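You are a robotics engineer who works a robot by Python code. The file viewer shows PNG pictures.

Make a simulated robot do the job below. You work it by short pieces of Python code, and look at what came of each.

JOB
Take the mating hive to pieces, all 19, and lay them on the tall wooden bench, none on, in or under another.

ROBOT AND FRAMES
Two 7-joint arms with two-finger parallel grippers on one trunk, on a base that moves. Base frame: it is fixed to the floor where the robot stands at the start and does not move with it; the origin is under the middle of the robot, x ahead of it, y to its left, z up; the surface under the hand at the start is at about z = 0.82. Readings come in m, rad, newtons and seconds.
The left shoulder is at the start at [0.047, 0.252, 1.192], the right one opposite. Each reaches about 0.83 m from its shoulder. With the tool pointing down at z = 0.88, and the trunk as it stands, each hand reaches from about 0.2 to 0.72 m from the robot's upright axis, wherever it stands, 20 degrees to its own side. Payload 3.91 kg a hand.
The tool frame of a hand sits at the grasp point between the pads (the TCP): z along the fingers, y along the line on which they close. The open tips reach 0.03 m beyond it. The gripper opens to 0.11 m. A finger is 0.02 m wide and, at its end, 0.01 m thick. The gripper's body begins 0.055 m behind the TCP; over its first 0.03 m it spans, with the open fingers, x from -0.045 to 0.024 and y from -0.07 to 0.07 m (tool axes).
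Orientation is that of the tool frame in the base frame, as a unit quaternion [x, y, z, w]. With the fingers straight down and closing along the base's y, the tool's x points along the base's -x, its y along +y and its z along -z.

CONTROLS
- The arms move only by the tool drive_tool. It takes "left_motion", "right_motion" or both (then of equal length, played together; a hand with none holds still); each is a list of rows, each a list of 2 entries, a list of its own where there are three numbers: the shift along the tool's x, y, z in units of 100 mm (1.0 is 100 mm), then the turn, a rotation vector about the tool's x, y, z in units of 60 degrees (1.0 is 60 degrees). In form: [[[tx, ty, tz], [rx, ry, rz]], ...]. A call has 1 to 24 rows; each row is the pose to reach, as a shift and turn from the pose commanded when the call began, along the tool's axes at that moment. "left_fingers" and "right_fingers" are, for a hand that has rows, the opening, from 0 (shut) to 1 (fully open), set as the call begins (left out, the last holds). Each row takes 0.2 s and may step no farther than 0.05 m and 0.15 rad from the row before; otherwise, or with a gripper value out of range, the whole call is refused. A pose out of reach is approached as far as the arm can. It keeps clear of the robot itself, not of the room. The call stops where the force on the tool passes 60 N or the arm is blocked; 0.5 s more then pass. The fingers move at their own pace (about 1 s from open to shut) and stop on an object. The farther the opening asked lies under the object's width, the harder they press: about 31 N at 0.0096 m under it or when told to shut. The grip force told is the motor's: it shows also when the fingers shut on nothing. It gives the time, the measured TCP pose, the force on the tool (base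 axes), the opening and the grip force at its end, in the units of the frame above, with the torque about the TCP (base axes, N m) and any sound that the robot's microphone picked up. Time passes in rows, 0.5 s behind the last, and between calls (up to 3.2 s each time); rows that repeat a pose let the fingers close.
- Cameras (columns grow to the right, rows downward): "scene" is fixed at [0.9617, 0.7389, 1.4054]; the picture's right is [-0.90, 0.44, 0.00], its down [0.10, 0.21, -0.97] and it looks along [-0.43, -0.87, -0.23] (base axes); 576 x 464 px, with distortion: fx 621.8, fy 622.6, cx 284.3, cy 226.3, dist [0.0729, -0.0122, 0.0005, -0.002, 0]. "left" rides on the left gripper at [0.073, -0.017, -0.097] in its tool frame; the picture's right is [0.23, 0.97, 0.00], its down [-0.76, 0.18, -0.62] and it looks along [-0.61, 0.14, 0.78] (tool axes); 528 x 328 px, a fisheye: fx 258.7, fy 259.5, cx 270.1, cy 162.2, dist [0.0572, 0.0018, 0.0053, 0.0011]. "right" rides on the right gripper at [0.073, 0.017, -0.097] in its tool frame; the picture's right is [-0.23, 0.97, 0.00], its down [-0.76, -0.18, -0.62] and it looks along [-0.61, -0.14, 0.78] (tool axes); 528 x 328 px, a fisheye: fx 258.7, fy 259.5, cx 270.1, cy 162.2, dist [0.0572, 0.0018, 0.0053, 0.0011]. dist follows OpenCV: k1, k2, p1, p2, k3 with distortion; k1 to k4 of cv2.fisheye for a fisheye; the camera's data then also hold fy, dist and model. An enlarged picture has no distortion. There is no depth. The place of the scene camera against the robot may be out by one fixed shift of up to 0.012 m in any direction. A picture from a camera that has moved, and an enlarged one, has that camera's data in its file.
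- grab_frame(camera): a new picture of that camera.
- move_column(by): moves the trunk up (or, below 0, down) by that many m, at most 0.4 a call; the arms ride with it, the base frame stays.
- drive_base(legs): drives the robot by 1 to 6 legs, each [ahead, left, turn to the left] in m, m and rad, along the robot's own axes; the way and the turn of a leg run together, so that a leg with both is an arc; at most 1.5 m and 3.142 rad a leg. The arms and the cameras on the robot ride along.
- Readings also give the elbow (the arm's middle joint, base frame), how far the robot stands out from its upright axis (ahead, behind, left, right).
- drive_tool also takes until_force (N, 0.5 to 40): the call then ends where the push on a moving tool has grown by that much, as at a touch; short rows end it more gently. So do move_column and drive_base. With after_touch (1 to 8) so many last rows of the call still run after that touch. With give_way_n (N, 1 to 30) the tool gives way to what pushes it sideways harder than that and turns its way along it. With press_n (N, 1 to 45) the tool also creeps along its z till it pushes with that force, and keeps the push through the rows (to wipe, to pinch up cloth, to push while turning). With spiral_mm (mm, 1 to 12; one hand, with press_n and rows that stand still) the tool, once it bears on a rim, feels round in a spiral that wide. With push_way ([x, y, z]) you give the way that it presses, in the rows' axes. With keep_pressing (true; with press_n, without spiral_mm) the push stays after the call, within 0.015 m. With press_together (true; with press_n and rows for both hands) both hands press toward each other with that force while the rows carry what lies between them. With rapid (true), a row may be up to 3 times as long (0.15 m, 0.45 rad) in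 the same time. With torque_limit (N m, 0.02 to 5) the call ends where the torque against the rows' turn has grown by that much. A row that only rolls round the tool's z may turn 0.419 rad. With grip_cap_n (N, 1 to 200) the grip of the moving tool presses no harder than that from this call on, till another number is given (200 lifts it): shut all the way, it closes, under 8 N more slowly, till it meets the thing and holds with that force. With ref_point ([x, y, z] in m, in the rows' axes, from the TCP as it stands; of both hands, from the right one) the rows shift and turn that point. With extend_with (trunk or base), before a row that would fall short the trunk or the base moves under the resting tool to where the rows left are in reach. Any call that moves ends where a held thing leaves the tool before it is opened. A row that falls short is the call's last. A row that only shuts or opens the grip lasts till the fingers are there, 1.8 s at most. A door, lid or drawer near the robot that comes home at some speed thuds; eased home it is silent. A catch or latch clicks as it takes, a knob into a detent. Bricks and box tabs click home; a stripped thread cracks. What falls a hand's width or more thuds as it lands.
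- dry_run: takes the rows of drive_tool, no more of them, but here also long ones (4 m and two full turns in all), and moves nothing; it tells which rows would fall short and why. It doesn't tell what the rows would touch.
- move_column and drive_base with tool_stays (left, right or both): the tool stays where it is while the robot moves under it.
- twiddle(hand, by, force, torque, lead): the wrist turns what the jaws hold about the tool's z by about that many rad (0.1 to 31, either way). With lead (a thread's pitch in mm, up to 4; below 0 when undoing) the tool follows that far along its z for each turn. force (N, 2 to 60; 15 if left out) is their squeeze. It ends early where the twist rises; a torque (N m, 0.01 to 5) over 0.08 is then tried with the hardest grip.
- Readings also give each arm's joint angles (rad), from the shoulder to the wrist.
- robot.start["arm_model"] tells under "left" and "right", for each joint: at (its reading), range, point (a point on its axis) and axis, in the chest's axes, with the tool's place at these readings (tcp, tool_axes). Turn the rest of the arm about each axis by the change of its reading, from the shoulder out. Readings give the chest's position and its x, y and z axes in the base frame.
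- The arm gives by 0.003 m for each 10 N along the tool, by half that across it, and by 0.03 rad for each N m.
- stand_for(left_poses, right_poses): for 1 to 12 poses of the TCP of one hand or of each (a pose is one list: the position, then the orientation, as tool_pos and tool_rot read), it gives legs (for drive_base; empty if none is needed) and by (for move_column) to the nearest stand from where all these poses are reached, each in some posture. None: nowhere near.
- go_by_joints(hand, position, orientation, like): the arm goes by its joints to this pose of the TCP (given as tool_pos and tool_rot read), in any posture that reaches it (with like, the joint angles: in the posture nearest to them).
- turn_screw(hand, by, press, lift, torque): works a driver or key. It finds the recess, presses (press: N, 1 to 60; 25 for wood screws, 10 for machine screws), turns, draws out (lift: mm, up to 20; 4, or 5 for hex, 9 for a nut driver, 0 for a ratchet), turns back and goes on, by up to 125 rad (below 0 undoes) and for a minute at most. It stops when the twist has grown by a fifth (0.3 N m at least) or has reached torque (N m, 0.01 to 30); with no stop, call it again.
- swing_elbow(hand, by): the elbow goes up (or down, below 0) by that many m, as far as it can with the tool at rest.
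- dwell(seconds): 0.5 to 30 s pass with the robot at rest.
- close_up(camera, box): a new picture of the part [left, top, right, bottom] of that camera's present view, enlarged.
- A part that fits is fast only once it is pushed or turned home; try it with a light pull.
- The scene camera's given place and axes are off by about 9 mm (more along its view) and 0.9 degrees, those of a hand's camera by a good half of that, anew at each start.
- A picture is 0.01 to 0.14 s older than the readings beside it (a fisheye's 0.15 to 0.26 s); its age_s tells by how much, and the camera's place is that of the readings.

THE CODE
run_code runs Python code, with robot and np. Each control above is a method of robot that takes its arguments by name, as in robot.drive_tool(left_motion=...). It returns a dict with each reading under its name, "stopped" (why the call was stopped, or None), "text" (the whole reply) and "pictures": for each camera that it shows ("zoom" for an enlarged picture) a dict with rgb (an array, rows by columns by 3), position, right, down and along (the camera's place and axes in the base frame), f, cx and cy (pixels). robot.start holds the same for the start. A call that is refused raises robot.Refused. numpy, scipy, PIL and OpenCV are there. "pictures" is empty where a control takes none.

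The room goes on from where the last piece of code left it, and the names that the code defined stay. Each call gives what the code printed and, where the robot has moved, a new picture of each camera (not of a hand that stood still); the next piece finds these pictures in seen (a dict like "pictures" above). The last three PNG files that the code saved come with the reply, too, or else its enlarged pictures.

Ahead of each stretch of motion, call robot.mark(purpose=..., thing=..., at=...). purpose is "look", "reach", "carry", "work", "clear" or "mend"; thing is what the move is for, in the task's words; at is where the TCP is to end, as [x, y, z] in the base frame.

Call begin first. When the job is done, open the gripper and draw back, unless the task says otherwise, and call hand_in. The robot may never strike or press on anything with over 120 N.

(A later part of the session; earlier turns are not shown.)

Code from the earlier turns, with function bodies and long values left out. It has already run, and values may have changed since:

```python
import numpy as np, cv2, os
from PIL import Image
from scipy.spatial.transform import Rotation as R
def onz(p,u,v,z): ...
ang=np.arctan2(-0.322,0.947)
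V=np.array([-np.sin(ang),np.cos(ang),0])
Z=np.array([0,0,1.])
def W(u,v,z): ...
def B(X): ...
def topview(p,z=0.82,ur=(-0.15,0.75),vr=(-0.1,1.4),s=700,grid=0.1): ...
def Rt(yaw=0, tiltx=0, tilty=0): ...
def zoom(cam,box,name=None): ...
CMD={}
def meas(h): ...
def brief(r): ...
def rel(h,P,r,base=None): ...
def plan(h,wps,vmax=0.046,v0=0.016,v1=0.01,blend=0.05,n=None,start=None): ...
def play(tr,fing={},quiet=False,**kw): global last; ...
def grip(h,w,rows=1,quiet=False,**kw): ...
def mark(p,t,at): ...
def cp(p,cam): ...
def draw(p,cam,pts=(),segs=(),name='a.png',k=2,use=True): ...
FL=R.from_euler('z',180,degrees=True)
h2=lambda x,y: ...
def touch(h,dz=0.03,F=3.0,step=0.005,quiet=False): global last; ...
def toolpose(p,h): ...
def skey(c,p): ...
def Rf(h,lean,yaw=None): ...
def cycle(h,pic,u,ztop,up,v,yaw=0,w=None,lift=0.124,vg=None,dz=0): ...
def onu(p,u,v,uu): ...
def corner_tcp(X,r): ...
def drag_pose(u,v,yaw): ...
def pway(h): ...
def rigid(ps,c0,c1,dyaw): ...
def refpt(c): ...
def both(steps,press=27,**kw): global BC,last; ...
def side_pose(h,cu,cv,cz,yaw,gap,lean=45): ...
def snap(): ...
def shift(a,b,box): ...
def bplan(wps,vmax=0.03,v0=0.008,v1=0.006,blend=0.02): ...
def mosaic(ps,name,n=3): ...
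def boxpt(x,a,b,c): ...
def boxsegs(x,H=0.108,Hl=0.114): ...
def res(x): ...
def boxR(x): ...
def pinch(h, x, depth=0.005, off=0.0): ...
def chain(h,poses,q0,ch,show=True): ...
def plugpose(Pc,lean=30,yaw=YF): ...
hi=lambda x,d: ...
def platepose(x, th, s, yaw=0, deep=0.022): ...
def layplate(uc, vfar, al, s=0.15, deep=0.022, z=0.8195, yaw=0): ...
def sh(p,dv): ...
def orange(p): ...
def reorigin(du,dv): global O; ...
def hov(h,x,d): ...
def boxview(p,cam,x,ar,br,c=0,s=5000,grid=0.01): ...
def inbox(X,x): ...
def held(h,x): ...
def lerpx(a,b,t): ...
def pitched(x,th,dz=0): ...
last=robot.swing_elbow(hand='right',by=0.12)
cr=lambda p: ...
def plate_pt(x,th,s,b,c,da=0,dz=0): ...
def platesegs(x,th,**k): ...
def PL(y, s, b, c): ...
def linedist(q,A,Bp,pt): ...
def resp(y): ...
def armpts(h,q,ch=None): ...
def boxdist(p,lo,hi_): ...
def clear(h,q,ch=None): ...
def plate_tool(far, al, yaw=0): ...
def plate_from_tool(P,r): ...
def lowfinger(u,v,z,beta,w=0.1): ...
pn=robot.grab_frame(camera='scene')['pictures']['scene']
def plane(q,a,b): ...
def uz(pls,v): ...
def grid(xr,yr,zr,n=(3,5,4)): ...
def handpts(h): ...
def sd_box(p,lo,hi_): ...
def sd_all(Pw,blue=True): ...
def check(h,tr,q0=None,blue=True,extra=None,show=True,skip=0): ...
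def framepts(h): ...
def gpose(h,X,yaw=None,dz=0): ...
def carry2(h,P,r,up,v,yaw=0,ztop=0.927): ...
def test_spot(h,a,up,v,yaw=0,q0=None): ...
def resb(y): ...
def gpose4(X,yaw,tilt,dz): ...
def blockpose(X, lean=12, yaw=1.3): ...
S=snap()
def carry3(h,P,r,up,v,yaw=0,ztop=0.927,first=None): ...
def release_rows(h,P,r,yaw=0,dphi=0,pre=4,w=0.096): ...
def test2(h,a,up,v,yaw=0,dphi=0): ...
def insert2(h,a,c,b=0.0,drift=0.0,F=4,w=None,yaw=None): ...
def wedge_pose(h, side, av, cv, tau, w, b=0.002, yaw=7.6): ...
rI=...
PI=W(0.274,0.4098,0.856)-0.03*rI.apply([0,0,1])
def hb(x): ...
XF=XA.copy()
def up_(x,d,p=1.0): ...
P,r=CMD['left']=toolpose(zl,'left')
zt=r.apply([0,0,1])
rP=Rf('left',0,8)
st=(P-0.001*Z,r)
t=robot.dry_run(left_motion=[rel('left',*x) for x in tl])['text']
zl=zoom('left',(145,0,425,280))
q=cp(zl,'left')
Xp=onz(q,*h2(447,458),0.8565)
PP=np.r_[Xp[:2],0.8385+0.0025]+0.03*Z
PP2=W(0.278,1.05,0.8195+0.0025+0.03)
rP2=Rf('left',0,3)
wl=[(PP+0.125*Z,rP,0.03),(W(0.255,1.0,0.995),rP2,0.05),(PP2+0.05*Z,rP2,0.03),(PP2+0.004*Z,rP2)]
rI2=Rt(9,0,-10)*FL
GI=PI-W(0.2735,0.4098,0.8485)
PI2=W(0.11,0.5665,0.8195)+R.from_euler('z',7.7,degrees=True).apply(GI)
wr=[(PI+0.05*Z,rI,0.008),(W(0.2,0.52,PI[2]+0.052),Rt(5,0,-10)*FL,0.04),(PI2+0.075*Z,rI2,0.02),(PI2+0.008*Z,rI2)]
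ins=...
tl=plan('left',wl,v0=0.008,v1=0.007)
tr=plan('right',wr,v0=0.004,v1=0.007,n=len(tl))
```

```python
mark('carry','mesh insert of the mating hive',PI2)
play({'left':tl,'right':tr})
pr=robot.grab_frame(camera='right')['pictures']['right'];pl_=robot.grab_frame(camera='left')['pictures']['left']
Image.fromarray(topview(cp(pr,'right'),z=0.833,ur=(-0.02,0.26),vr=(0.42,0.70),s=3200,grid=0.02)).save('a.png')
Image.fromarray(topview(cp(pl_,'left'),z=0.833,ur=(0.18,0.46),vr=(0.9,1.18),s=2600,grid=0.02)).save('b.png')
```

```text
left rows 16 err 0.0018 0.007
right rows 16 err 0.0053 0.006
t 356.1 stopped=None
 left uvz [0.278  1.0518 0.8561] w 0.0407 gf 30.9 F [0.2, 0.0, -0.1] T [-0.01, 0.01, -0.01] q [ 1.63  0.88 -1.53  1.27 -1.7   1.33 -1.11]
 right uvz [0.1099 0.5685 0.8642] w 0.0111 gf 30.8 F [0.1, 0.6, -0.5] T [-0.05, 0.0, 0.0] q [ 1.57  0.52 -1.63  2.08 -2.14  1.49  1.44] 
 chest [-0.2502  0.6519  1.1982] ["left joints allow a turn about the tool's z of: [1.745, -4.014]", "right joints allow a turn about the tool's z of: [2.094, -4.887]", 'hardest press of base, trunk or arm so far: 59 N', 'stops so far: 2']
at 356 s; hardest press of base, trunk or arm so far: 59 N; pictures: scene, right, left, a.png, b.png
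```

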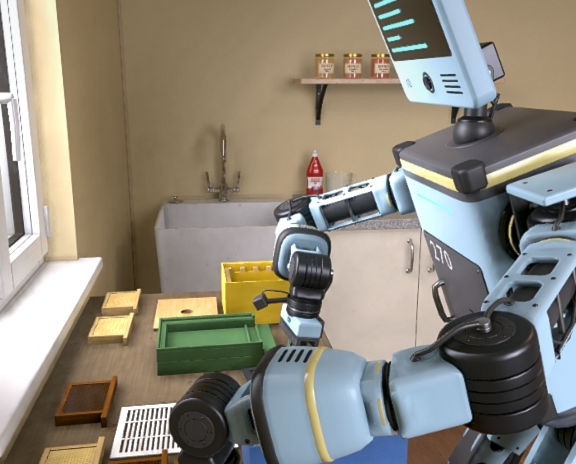

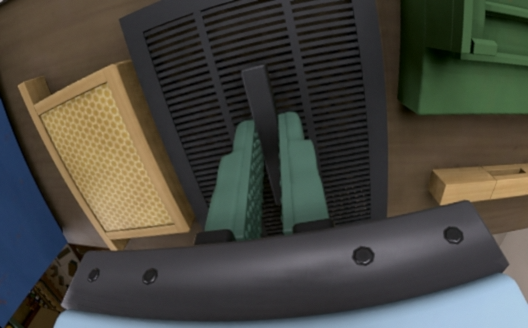

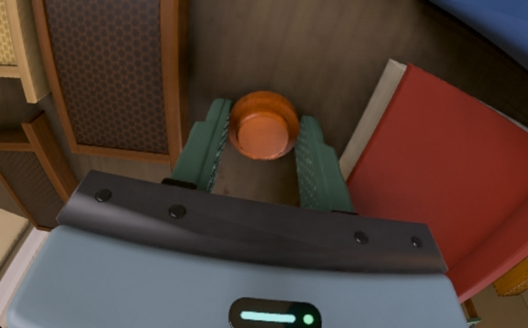

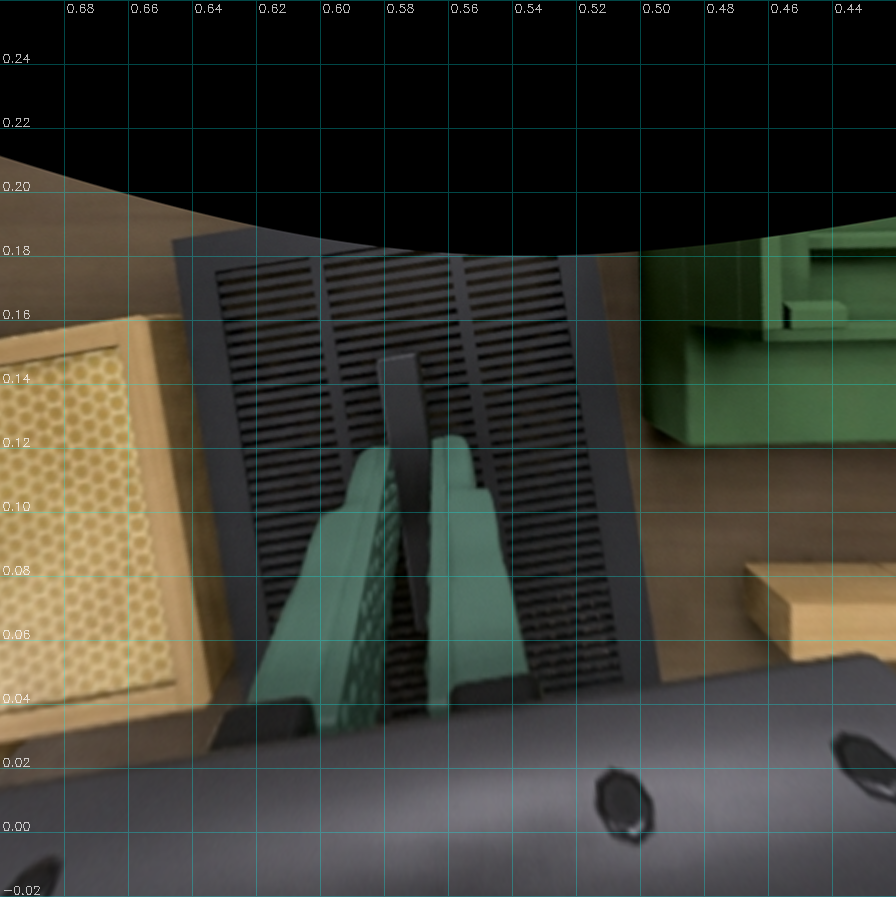

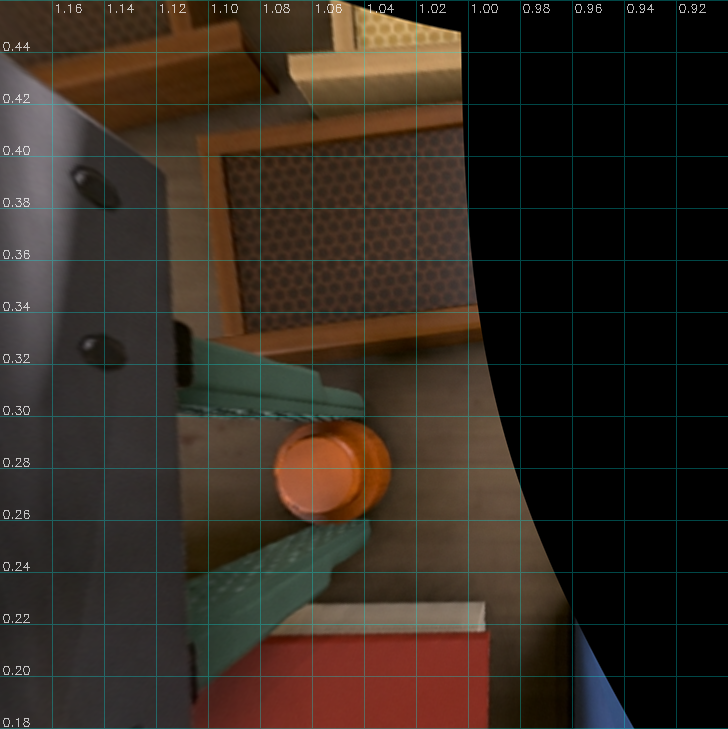

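```python
CMD['right']=toolpose(pr,'right');CMD['left']=toolpose(pl_,'left');z0={h:CMD[h][0][2] for h in CMD}
mark('carry','mesh insert of the mating hive',PI2)
a=touch('right',0.015,3,step=0.003,quiet=True);print(a,z0['right']-meas('right')[0][2],last['right_ft_torque'])
mark('carry','plug of the mating hive',PP2)
b=touch('left',0.012,3,step=0.003,quiet=True);print(b,z0['left']-meas('left')[0][2]);brief(last)
```

```text
True 0.00879343084698947 [0.0, -0.06, 0.03]
True 0.003578274344123278
t 358.7 stopped=stopped in row 3 (left hand): the force on the tool changed by as much as was asked; the commanded pose now lies on the row's line, as far along as the tool got
 left uvz [0.2783 1.0521 0.8528] w 0.0407 gf 30.7 F [-0.6, -0.3, 0.2] T [0.0, 0.01, -0.01] q [ 1.63  0.88 -1.53  1.27 -1.7   1.33 -1.12]
 right uvz [0.1089 0.5682 0.8558] w 0.0111 gf 31.2 F [-0.4, 0.7, -0.3] T [0.0, -0.05, -0.05] q [ 1.55  0.52 -1.64  2.07 -2.16  1.48  1.43] 
 chest [-0.2502  0.6517  1.1984] ["left joints allow a turn about the tool's z of: [1.745, -4.014]", 'hardest press of base, trunk or arm so far: 59 N', 'stops so far: 2', "stopped in row 3 (left hand): the force on the tool changed by as much as was asked; the commanded pose now lies on the row's line, as far along as the tool got"]
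at 359 s; hardest press of base, trunk or arm so far: 59 N; pictures: scene, right, left
```

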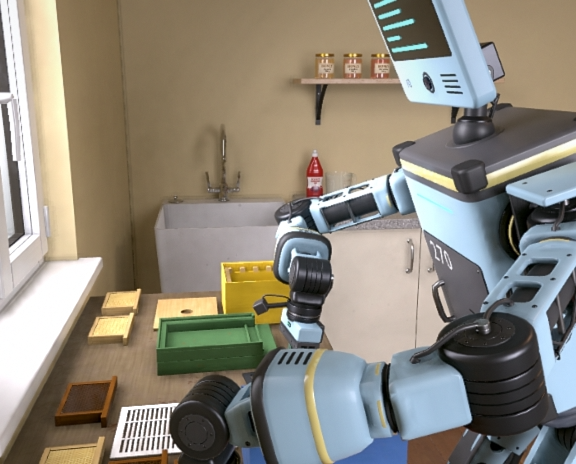

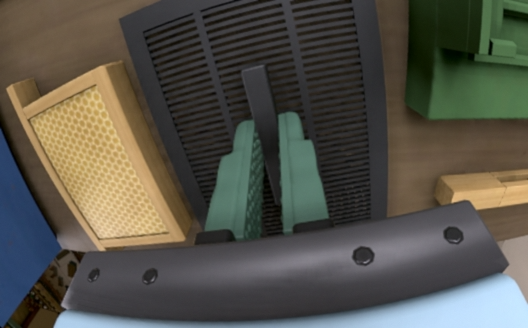

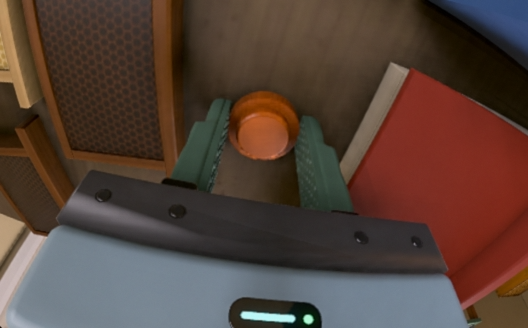

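```python
Pl,rl_=CMD['left'];Pr,rr_=CMD['right']
endl=(W(0.2,0.97,1.16),Rf('left',30,0));endr=(W(0.17,0.38,1.16),Rt(0,0,-30)*FL)
tl=[(Pl,rl_)]*2+plan('left',[(Pl+0.09*Z,rl_,0.03),endl],v0=0.008,v1=0.015)
tr=[(Pr,rr_)]*2+plan('right',[(Pr+0.09*Z,rr_,0.03),endr],v0=0.008,v1=0.015,n=len(tl)-2)
check('left',tl);check('right',tr)
t=robot.dry_run(left_motion=[rel('left',*x) for x in tl],right_motion=[rel('right',*x) for x in tr])['text'];print(t)
mark('clear','mesh insert of the mating hive',endr[0])
if 'every row' in t: play({'left':tl,'right':tr},{'left':0.056,'right':0.09})
S=snap();draw(S['left'],'left',name='a.png');draw(S['right'],'right',name='b.png')
pn=robot.grab_frame(camera='scene')['pictures']['scene'];draw(pn,'scene',name='c.png')
```

```text
left 12 rows, ik err 0.000 margin 0.35 elbow [-0.06  1.19  1.21] []
right 12 rows, ik err 0.000 margin 0.21 elbow [-0.05  0.12  1.22] []
every row is in reach
Traceback (most recent call last):
  File "code182", line 8, in <module>
    if 'every row' in t: play({'left':tl,'right':tr},{'left':0.056,'right':0.09})
                         ~~~~^^^^^^^^^^^^^^^^^^^^^^^^^^^^^^^^^^^^^^^^^^^^^^^^^^^^
  File "code14", line 37, in play
    last=robot.drive_tool(**args,**kw)
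Refused: row 6 steps farther than a row can; nothing moved
at 359 s; hardest press of base, trunk or arm so far: 59 N; pictures: scene
```

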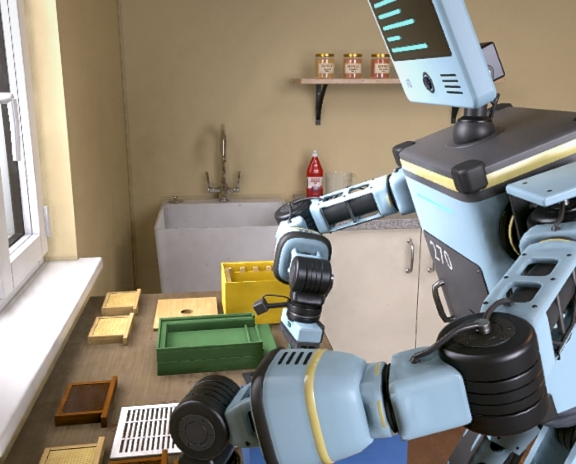

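```python
wl=[(Pl+0.09*Z,rl_,0.03),endl];wr=[(Pr+0.09*Z,rr_,0.03),endr]
n=max(len(plan('left',wl,v0=0.008,v1=0.015)),len(plan('right',wr,v0=0.008,v1=0.015)))
tl=[(Pl,rl_)]*2+plan('left',wl,v0=0.008,v1=0.015,n=n);tr=[(Pr,rr_)]*2+plan('right',wr,v0=0.008,v1=0.015,n=n)
t=robot.dry_run(left_motion=[rel('left',*x) for x in tl],right_motion=[rel('right',*x) for x in tr])['text'];print(n,t)
mark('clear','mesh insert of the mating hive',endr[0])
if 'every row' in t: play({'left':tl,'right':tr},{'left':0.056,'right':0.09})
S=snap();draw(S['left'],'left',name='a.png');draw(S['right'],'right',name='b.png')
pn=robot.grab_frame(camera='scene')['pictures']['scene'];draw(pn,'scene',name='c.png')
```

```text
11 every row is in reach
left rows 13 err 0.0008 0.004
right rows 13 err 0.0029 0.007
t 362.4 stopped=None
 left uvz [0.1998 0.9693 1.1598] w 0.0555 gf 0.1 F [0.7, 0.7, 0.5] T [0.01, -0.04, -0.02] q [ 1.94  1.1  -1.18  1.65 -1.09  1.67 -0.91]
 right uvz [0.1671 0.3805 1.1602] w 0.0896 gf 0.0 F [0.6, 0.0, -0.1] T [-0.01, 0.03, 0.01] q [ 2.    1.08 -1.17  2.24 -1.75  1.69  1.11] 
 chest [-0.2504  0.6518  1.1989] ["left joints allow a turn about the tool's z of: [2.094, -4.014]", "right joints allow a turn about the tool's z of: [1.92, -4.014]", 'hardest press of base, trunk or arm so far: 59 N', 'stops so far: 2']
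at 362 s; hardest press of base, trunk or arm so far: 59 N; pictures: scene, right, left, a.png, b.png, c.png
```

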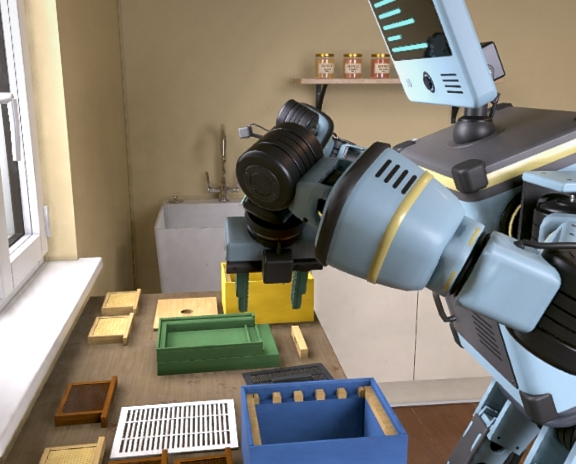

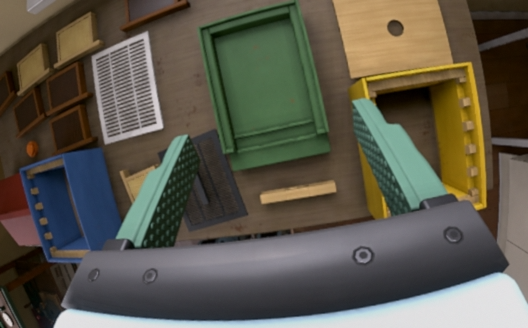

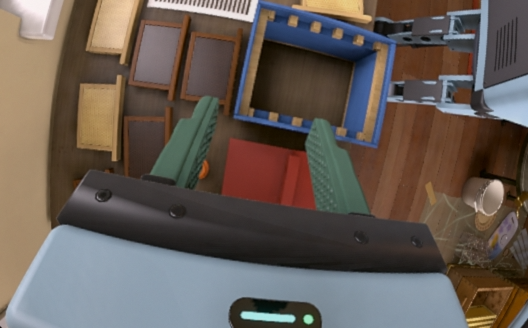

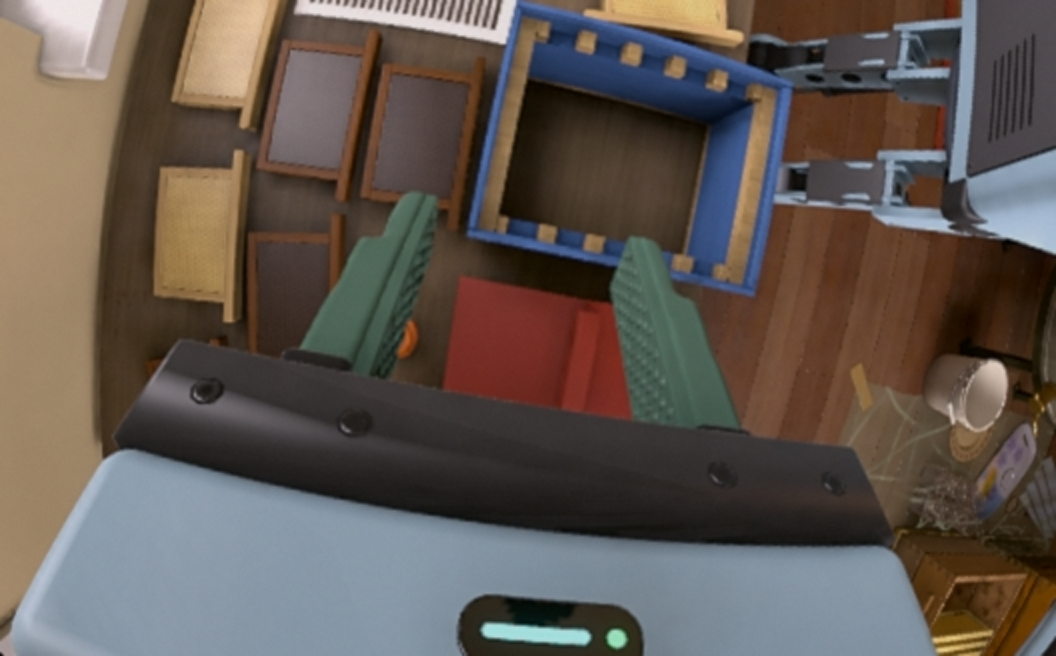

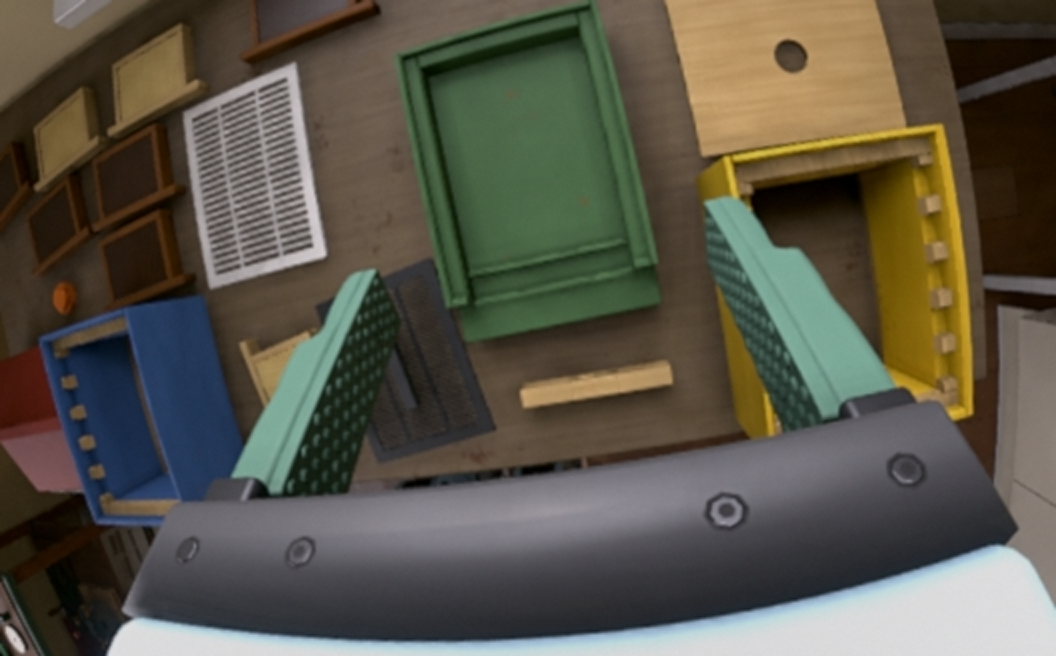

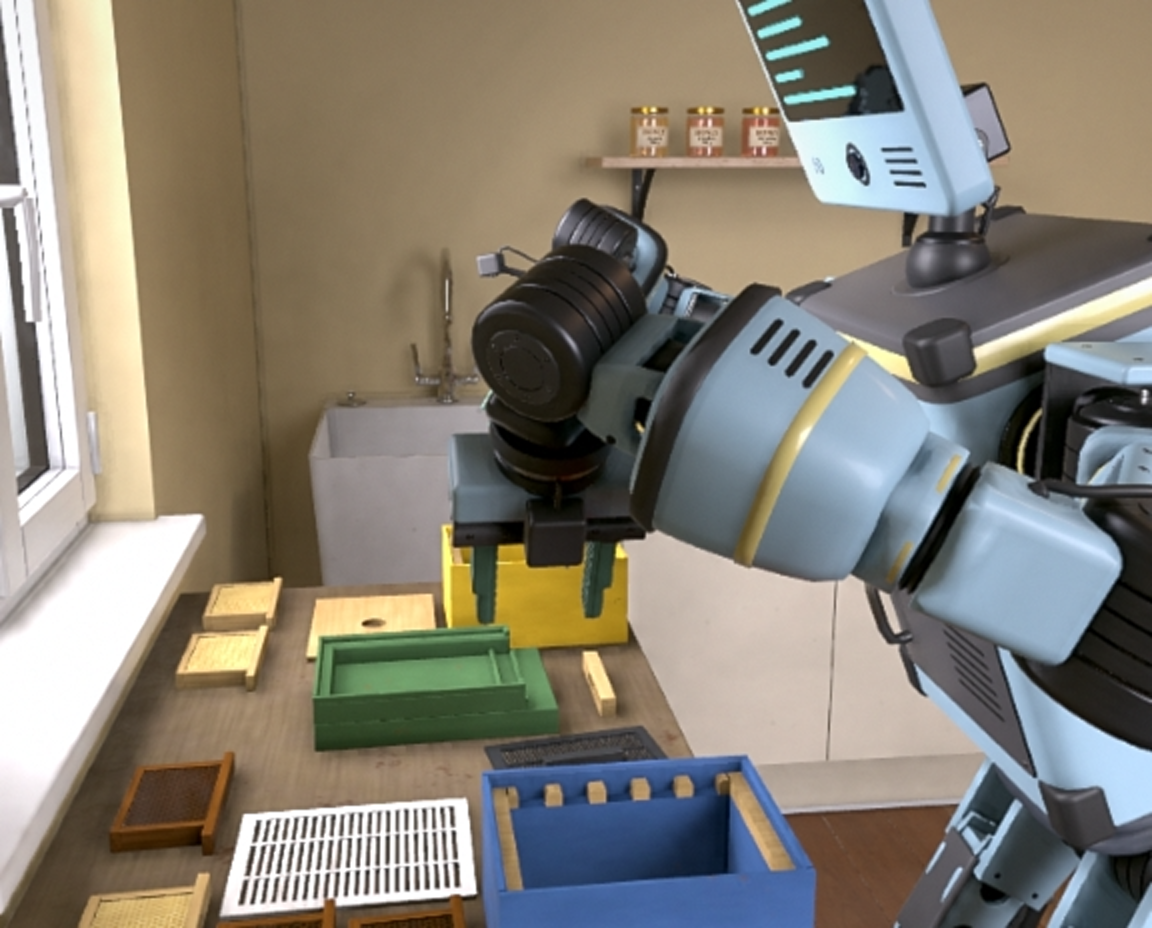

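```python
z1=zoom('left',(50,0,270,220));z2=zoom('right',(0,0,190,190));z3=zoom('right',(140,90,350,260));z4=zoom('right',(320,0,500,130));z5=zoom('scene',(70,255,330,400));z6=zoom('scene',(20,345,260,464))
draw(z1,'left',name='a.png');mosaic([z2,z3,z4,z5],'b.png',2);draw(z6,'scene',name='c.png')
print(last['text'][-500:])
```

```text
right_elbow: [0.1444, -0.6336, 1.2153]
left joints allow a turn about the tool's z of: [2.094, -4.014]
right joints allow a turn about the tool's z of: [1.92, -4.014]
trunk travel left (down, up): [-0.449, 0.065]
robot x, y, heading: [0.0952, -0.0559, -0.33]
stands out: [0.534, 0.28, 0.609, 0.603]
chest position: [0.1273, -0.0655, 1.1989]
chest axes: [[0.8851, -0.3023, -0.3539], [0.3232, 0.9463, -0.0001], [0.3349, -0.1143, 0.9353]]
hardest press of base, trunk or arm so far: 59 N
stops so far: 2
at 362 s; hardest press of base, trunk or arm so far: 59 N; pictures: a.png, b.png, c.png
```

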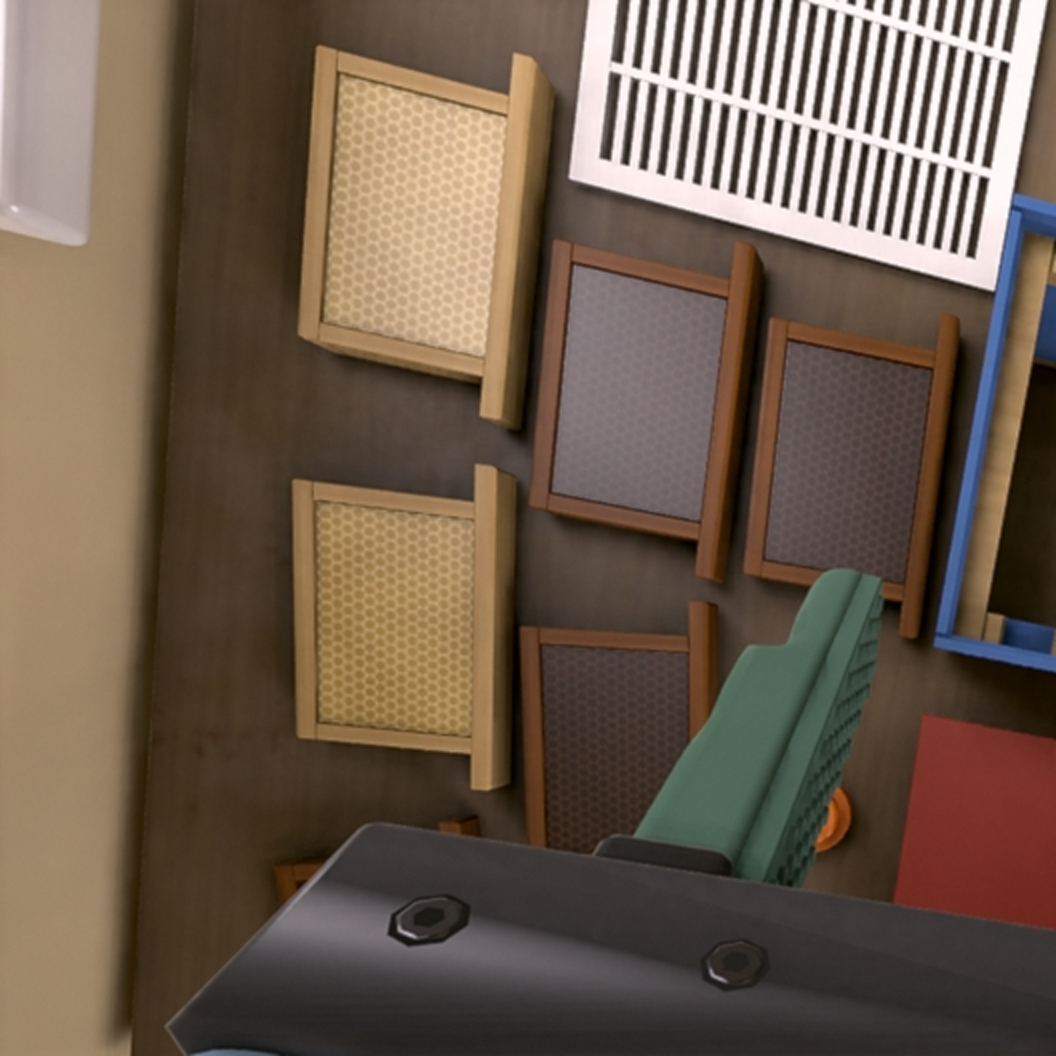

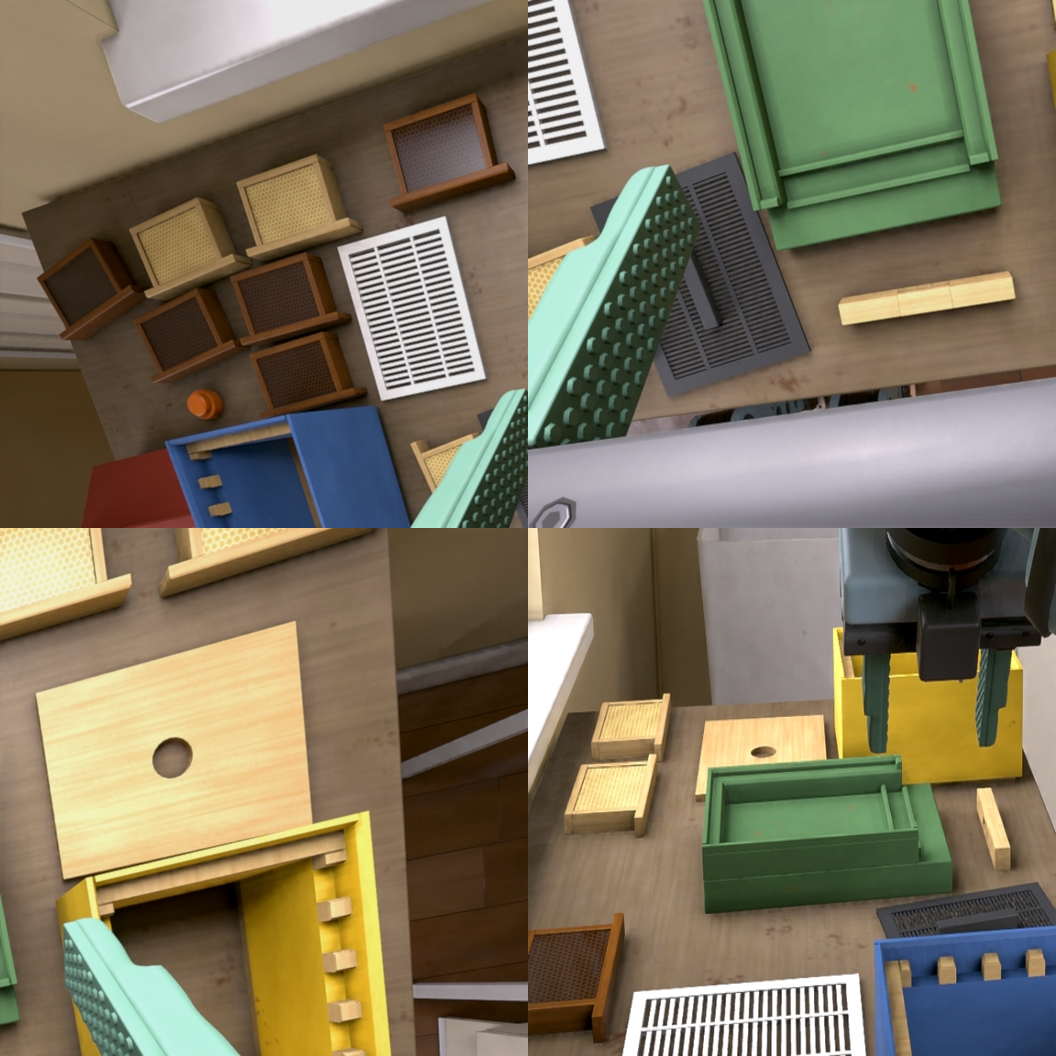

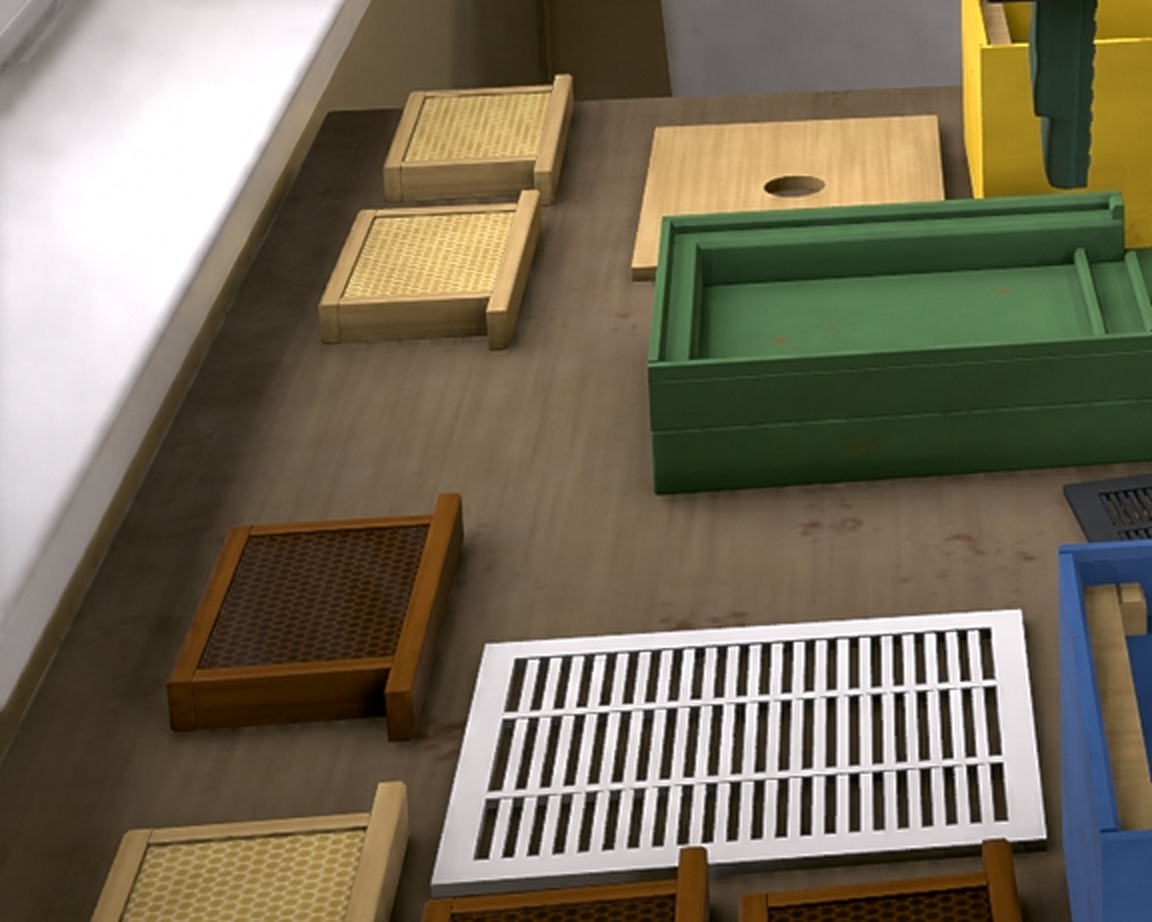

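```python
z7=zoom('right',(0,60,40,150));q=cp(z2,'right')
print('frame corners',[np.round(B(onz(q,*a,0.8385))[:2],3) for a in ((60,334),(38,277),(141,290),(94,239))])
print('bench end',[np.round(B(onz(q,*a,0.8195))[:2],3) for a in ((23,212),(85,375),(113,455))])
print('plug',np.round(B(onz(q,201,404,0.8375))[:2],3))
```

```text
frame corners [array([0.417, 1.237]), array([0.497, 1.236]), array([0.442, 1.073]), array([0.521, 1.119])]
bench end [array([0.598, 1.256]), array([0.362, 1.259]), array([0.236, 1.265])]
plug [0.277 1.043]
at 362 s; hardest press of base, trunk or arm so far: 59 N; pictures: 727_zoom.png
```

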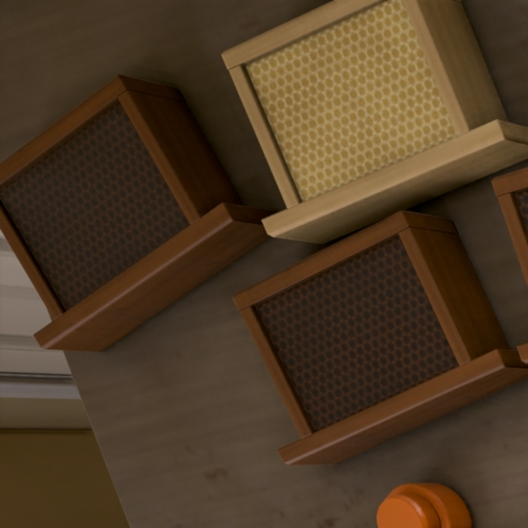

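Request:
hand_in()

```text
Handed in.
```

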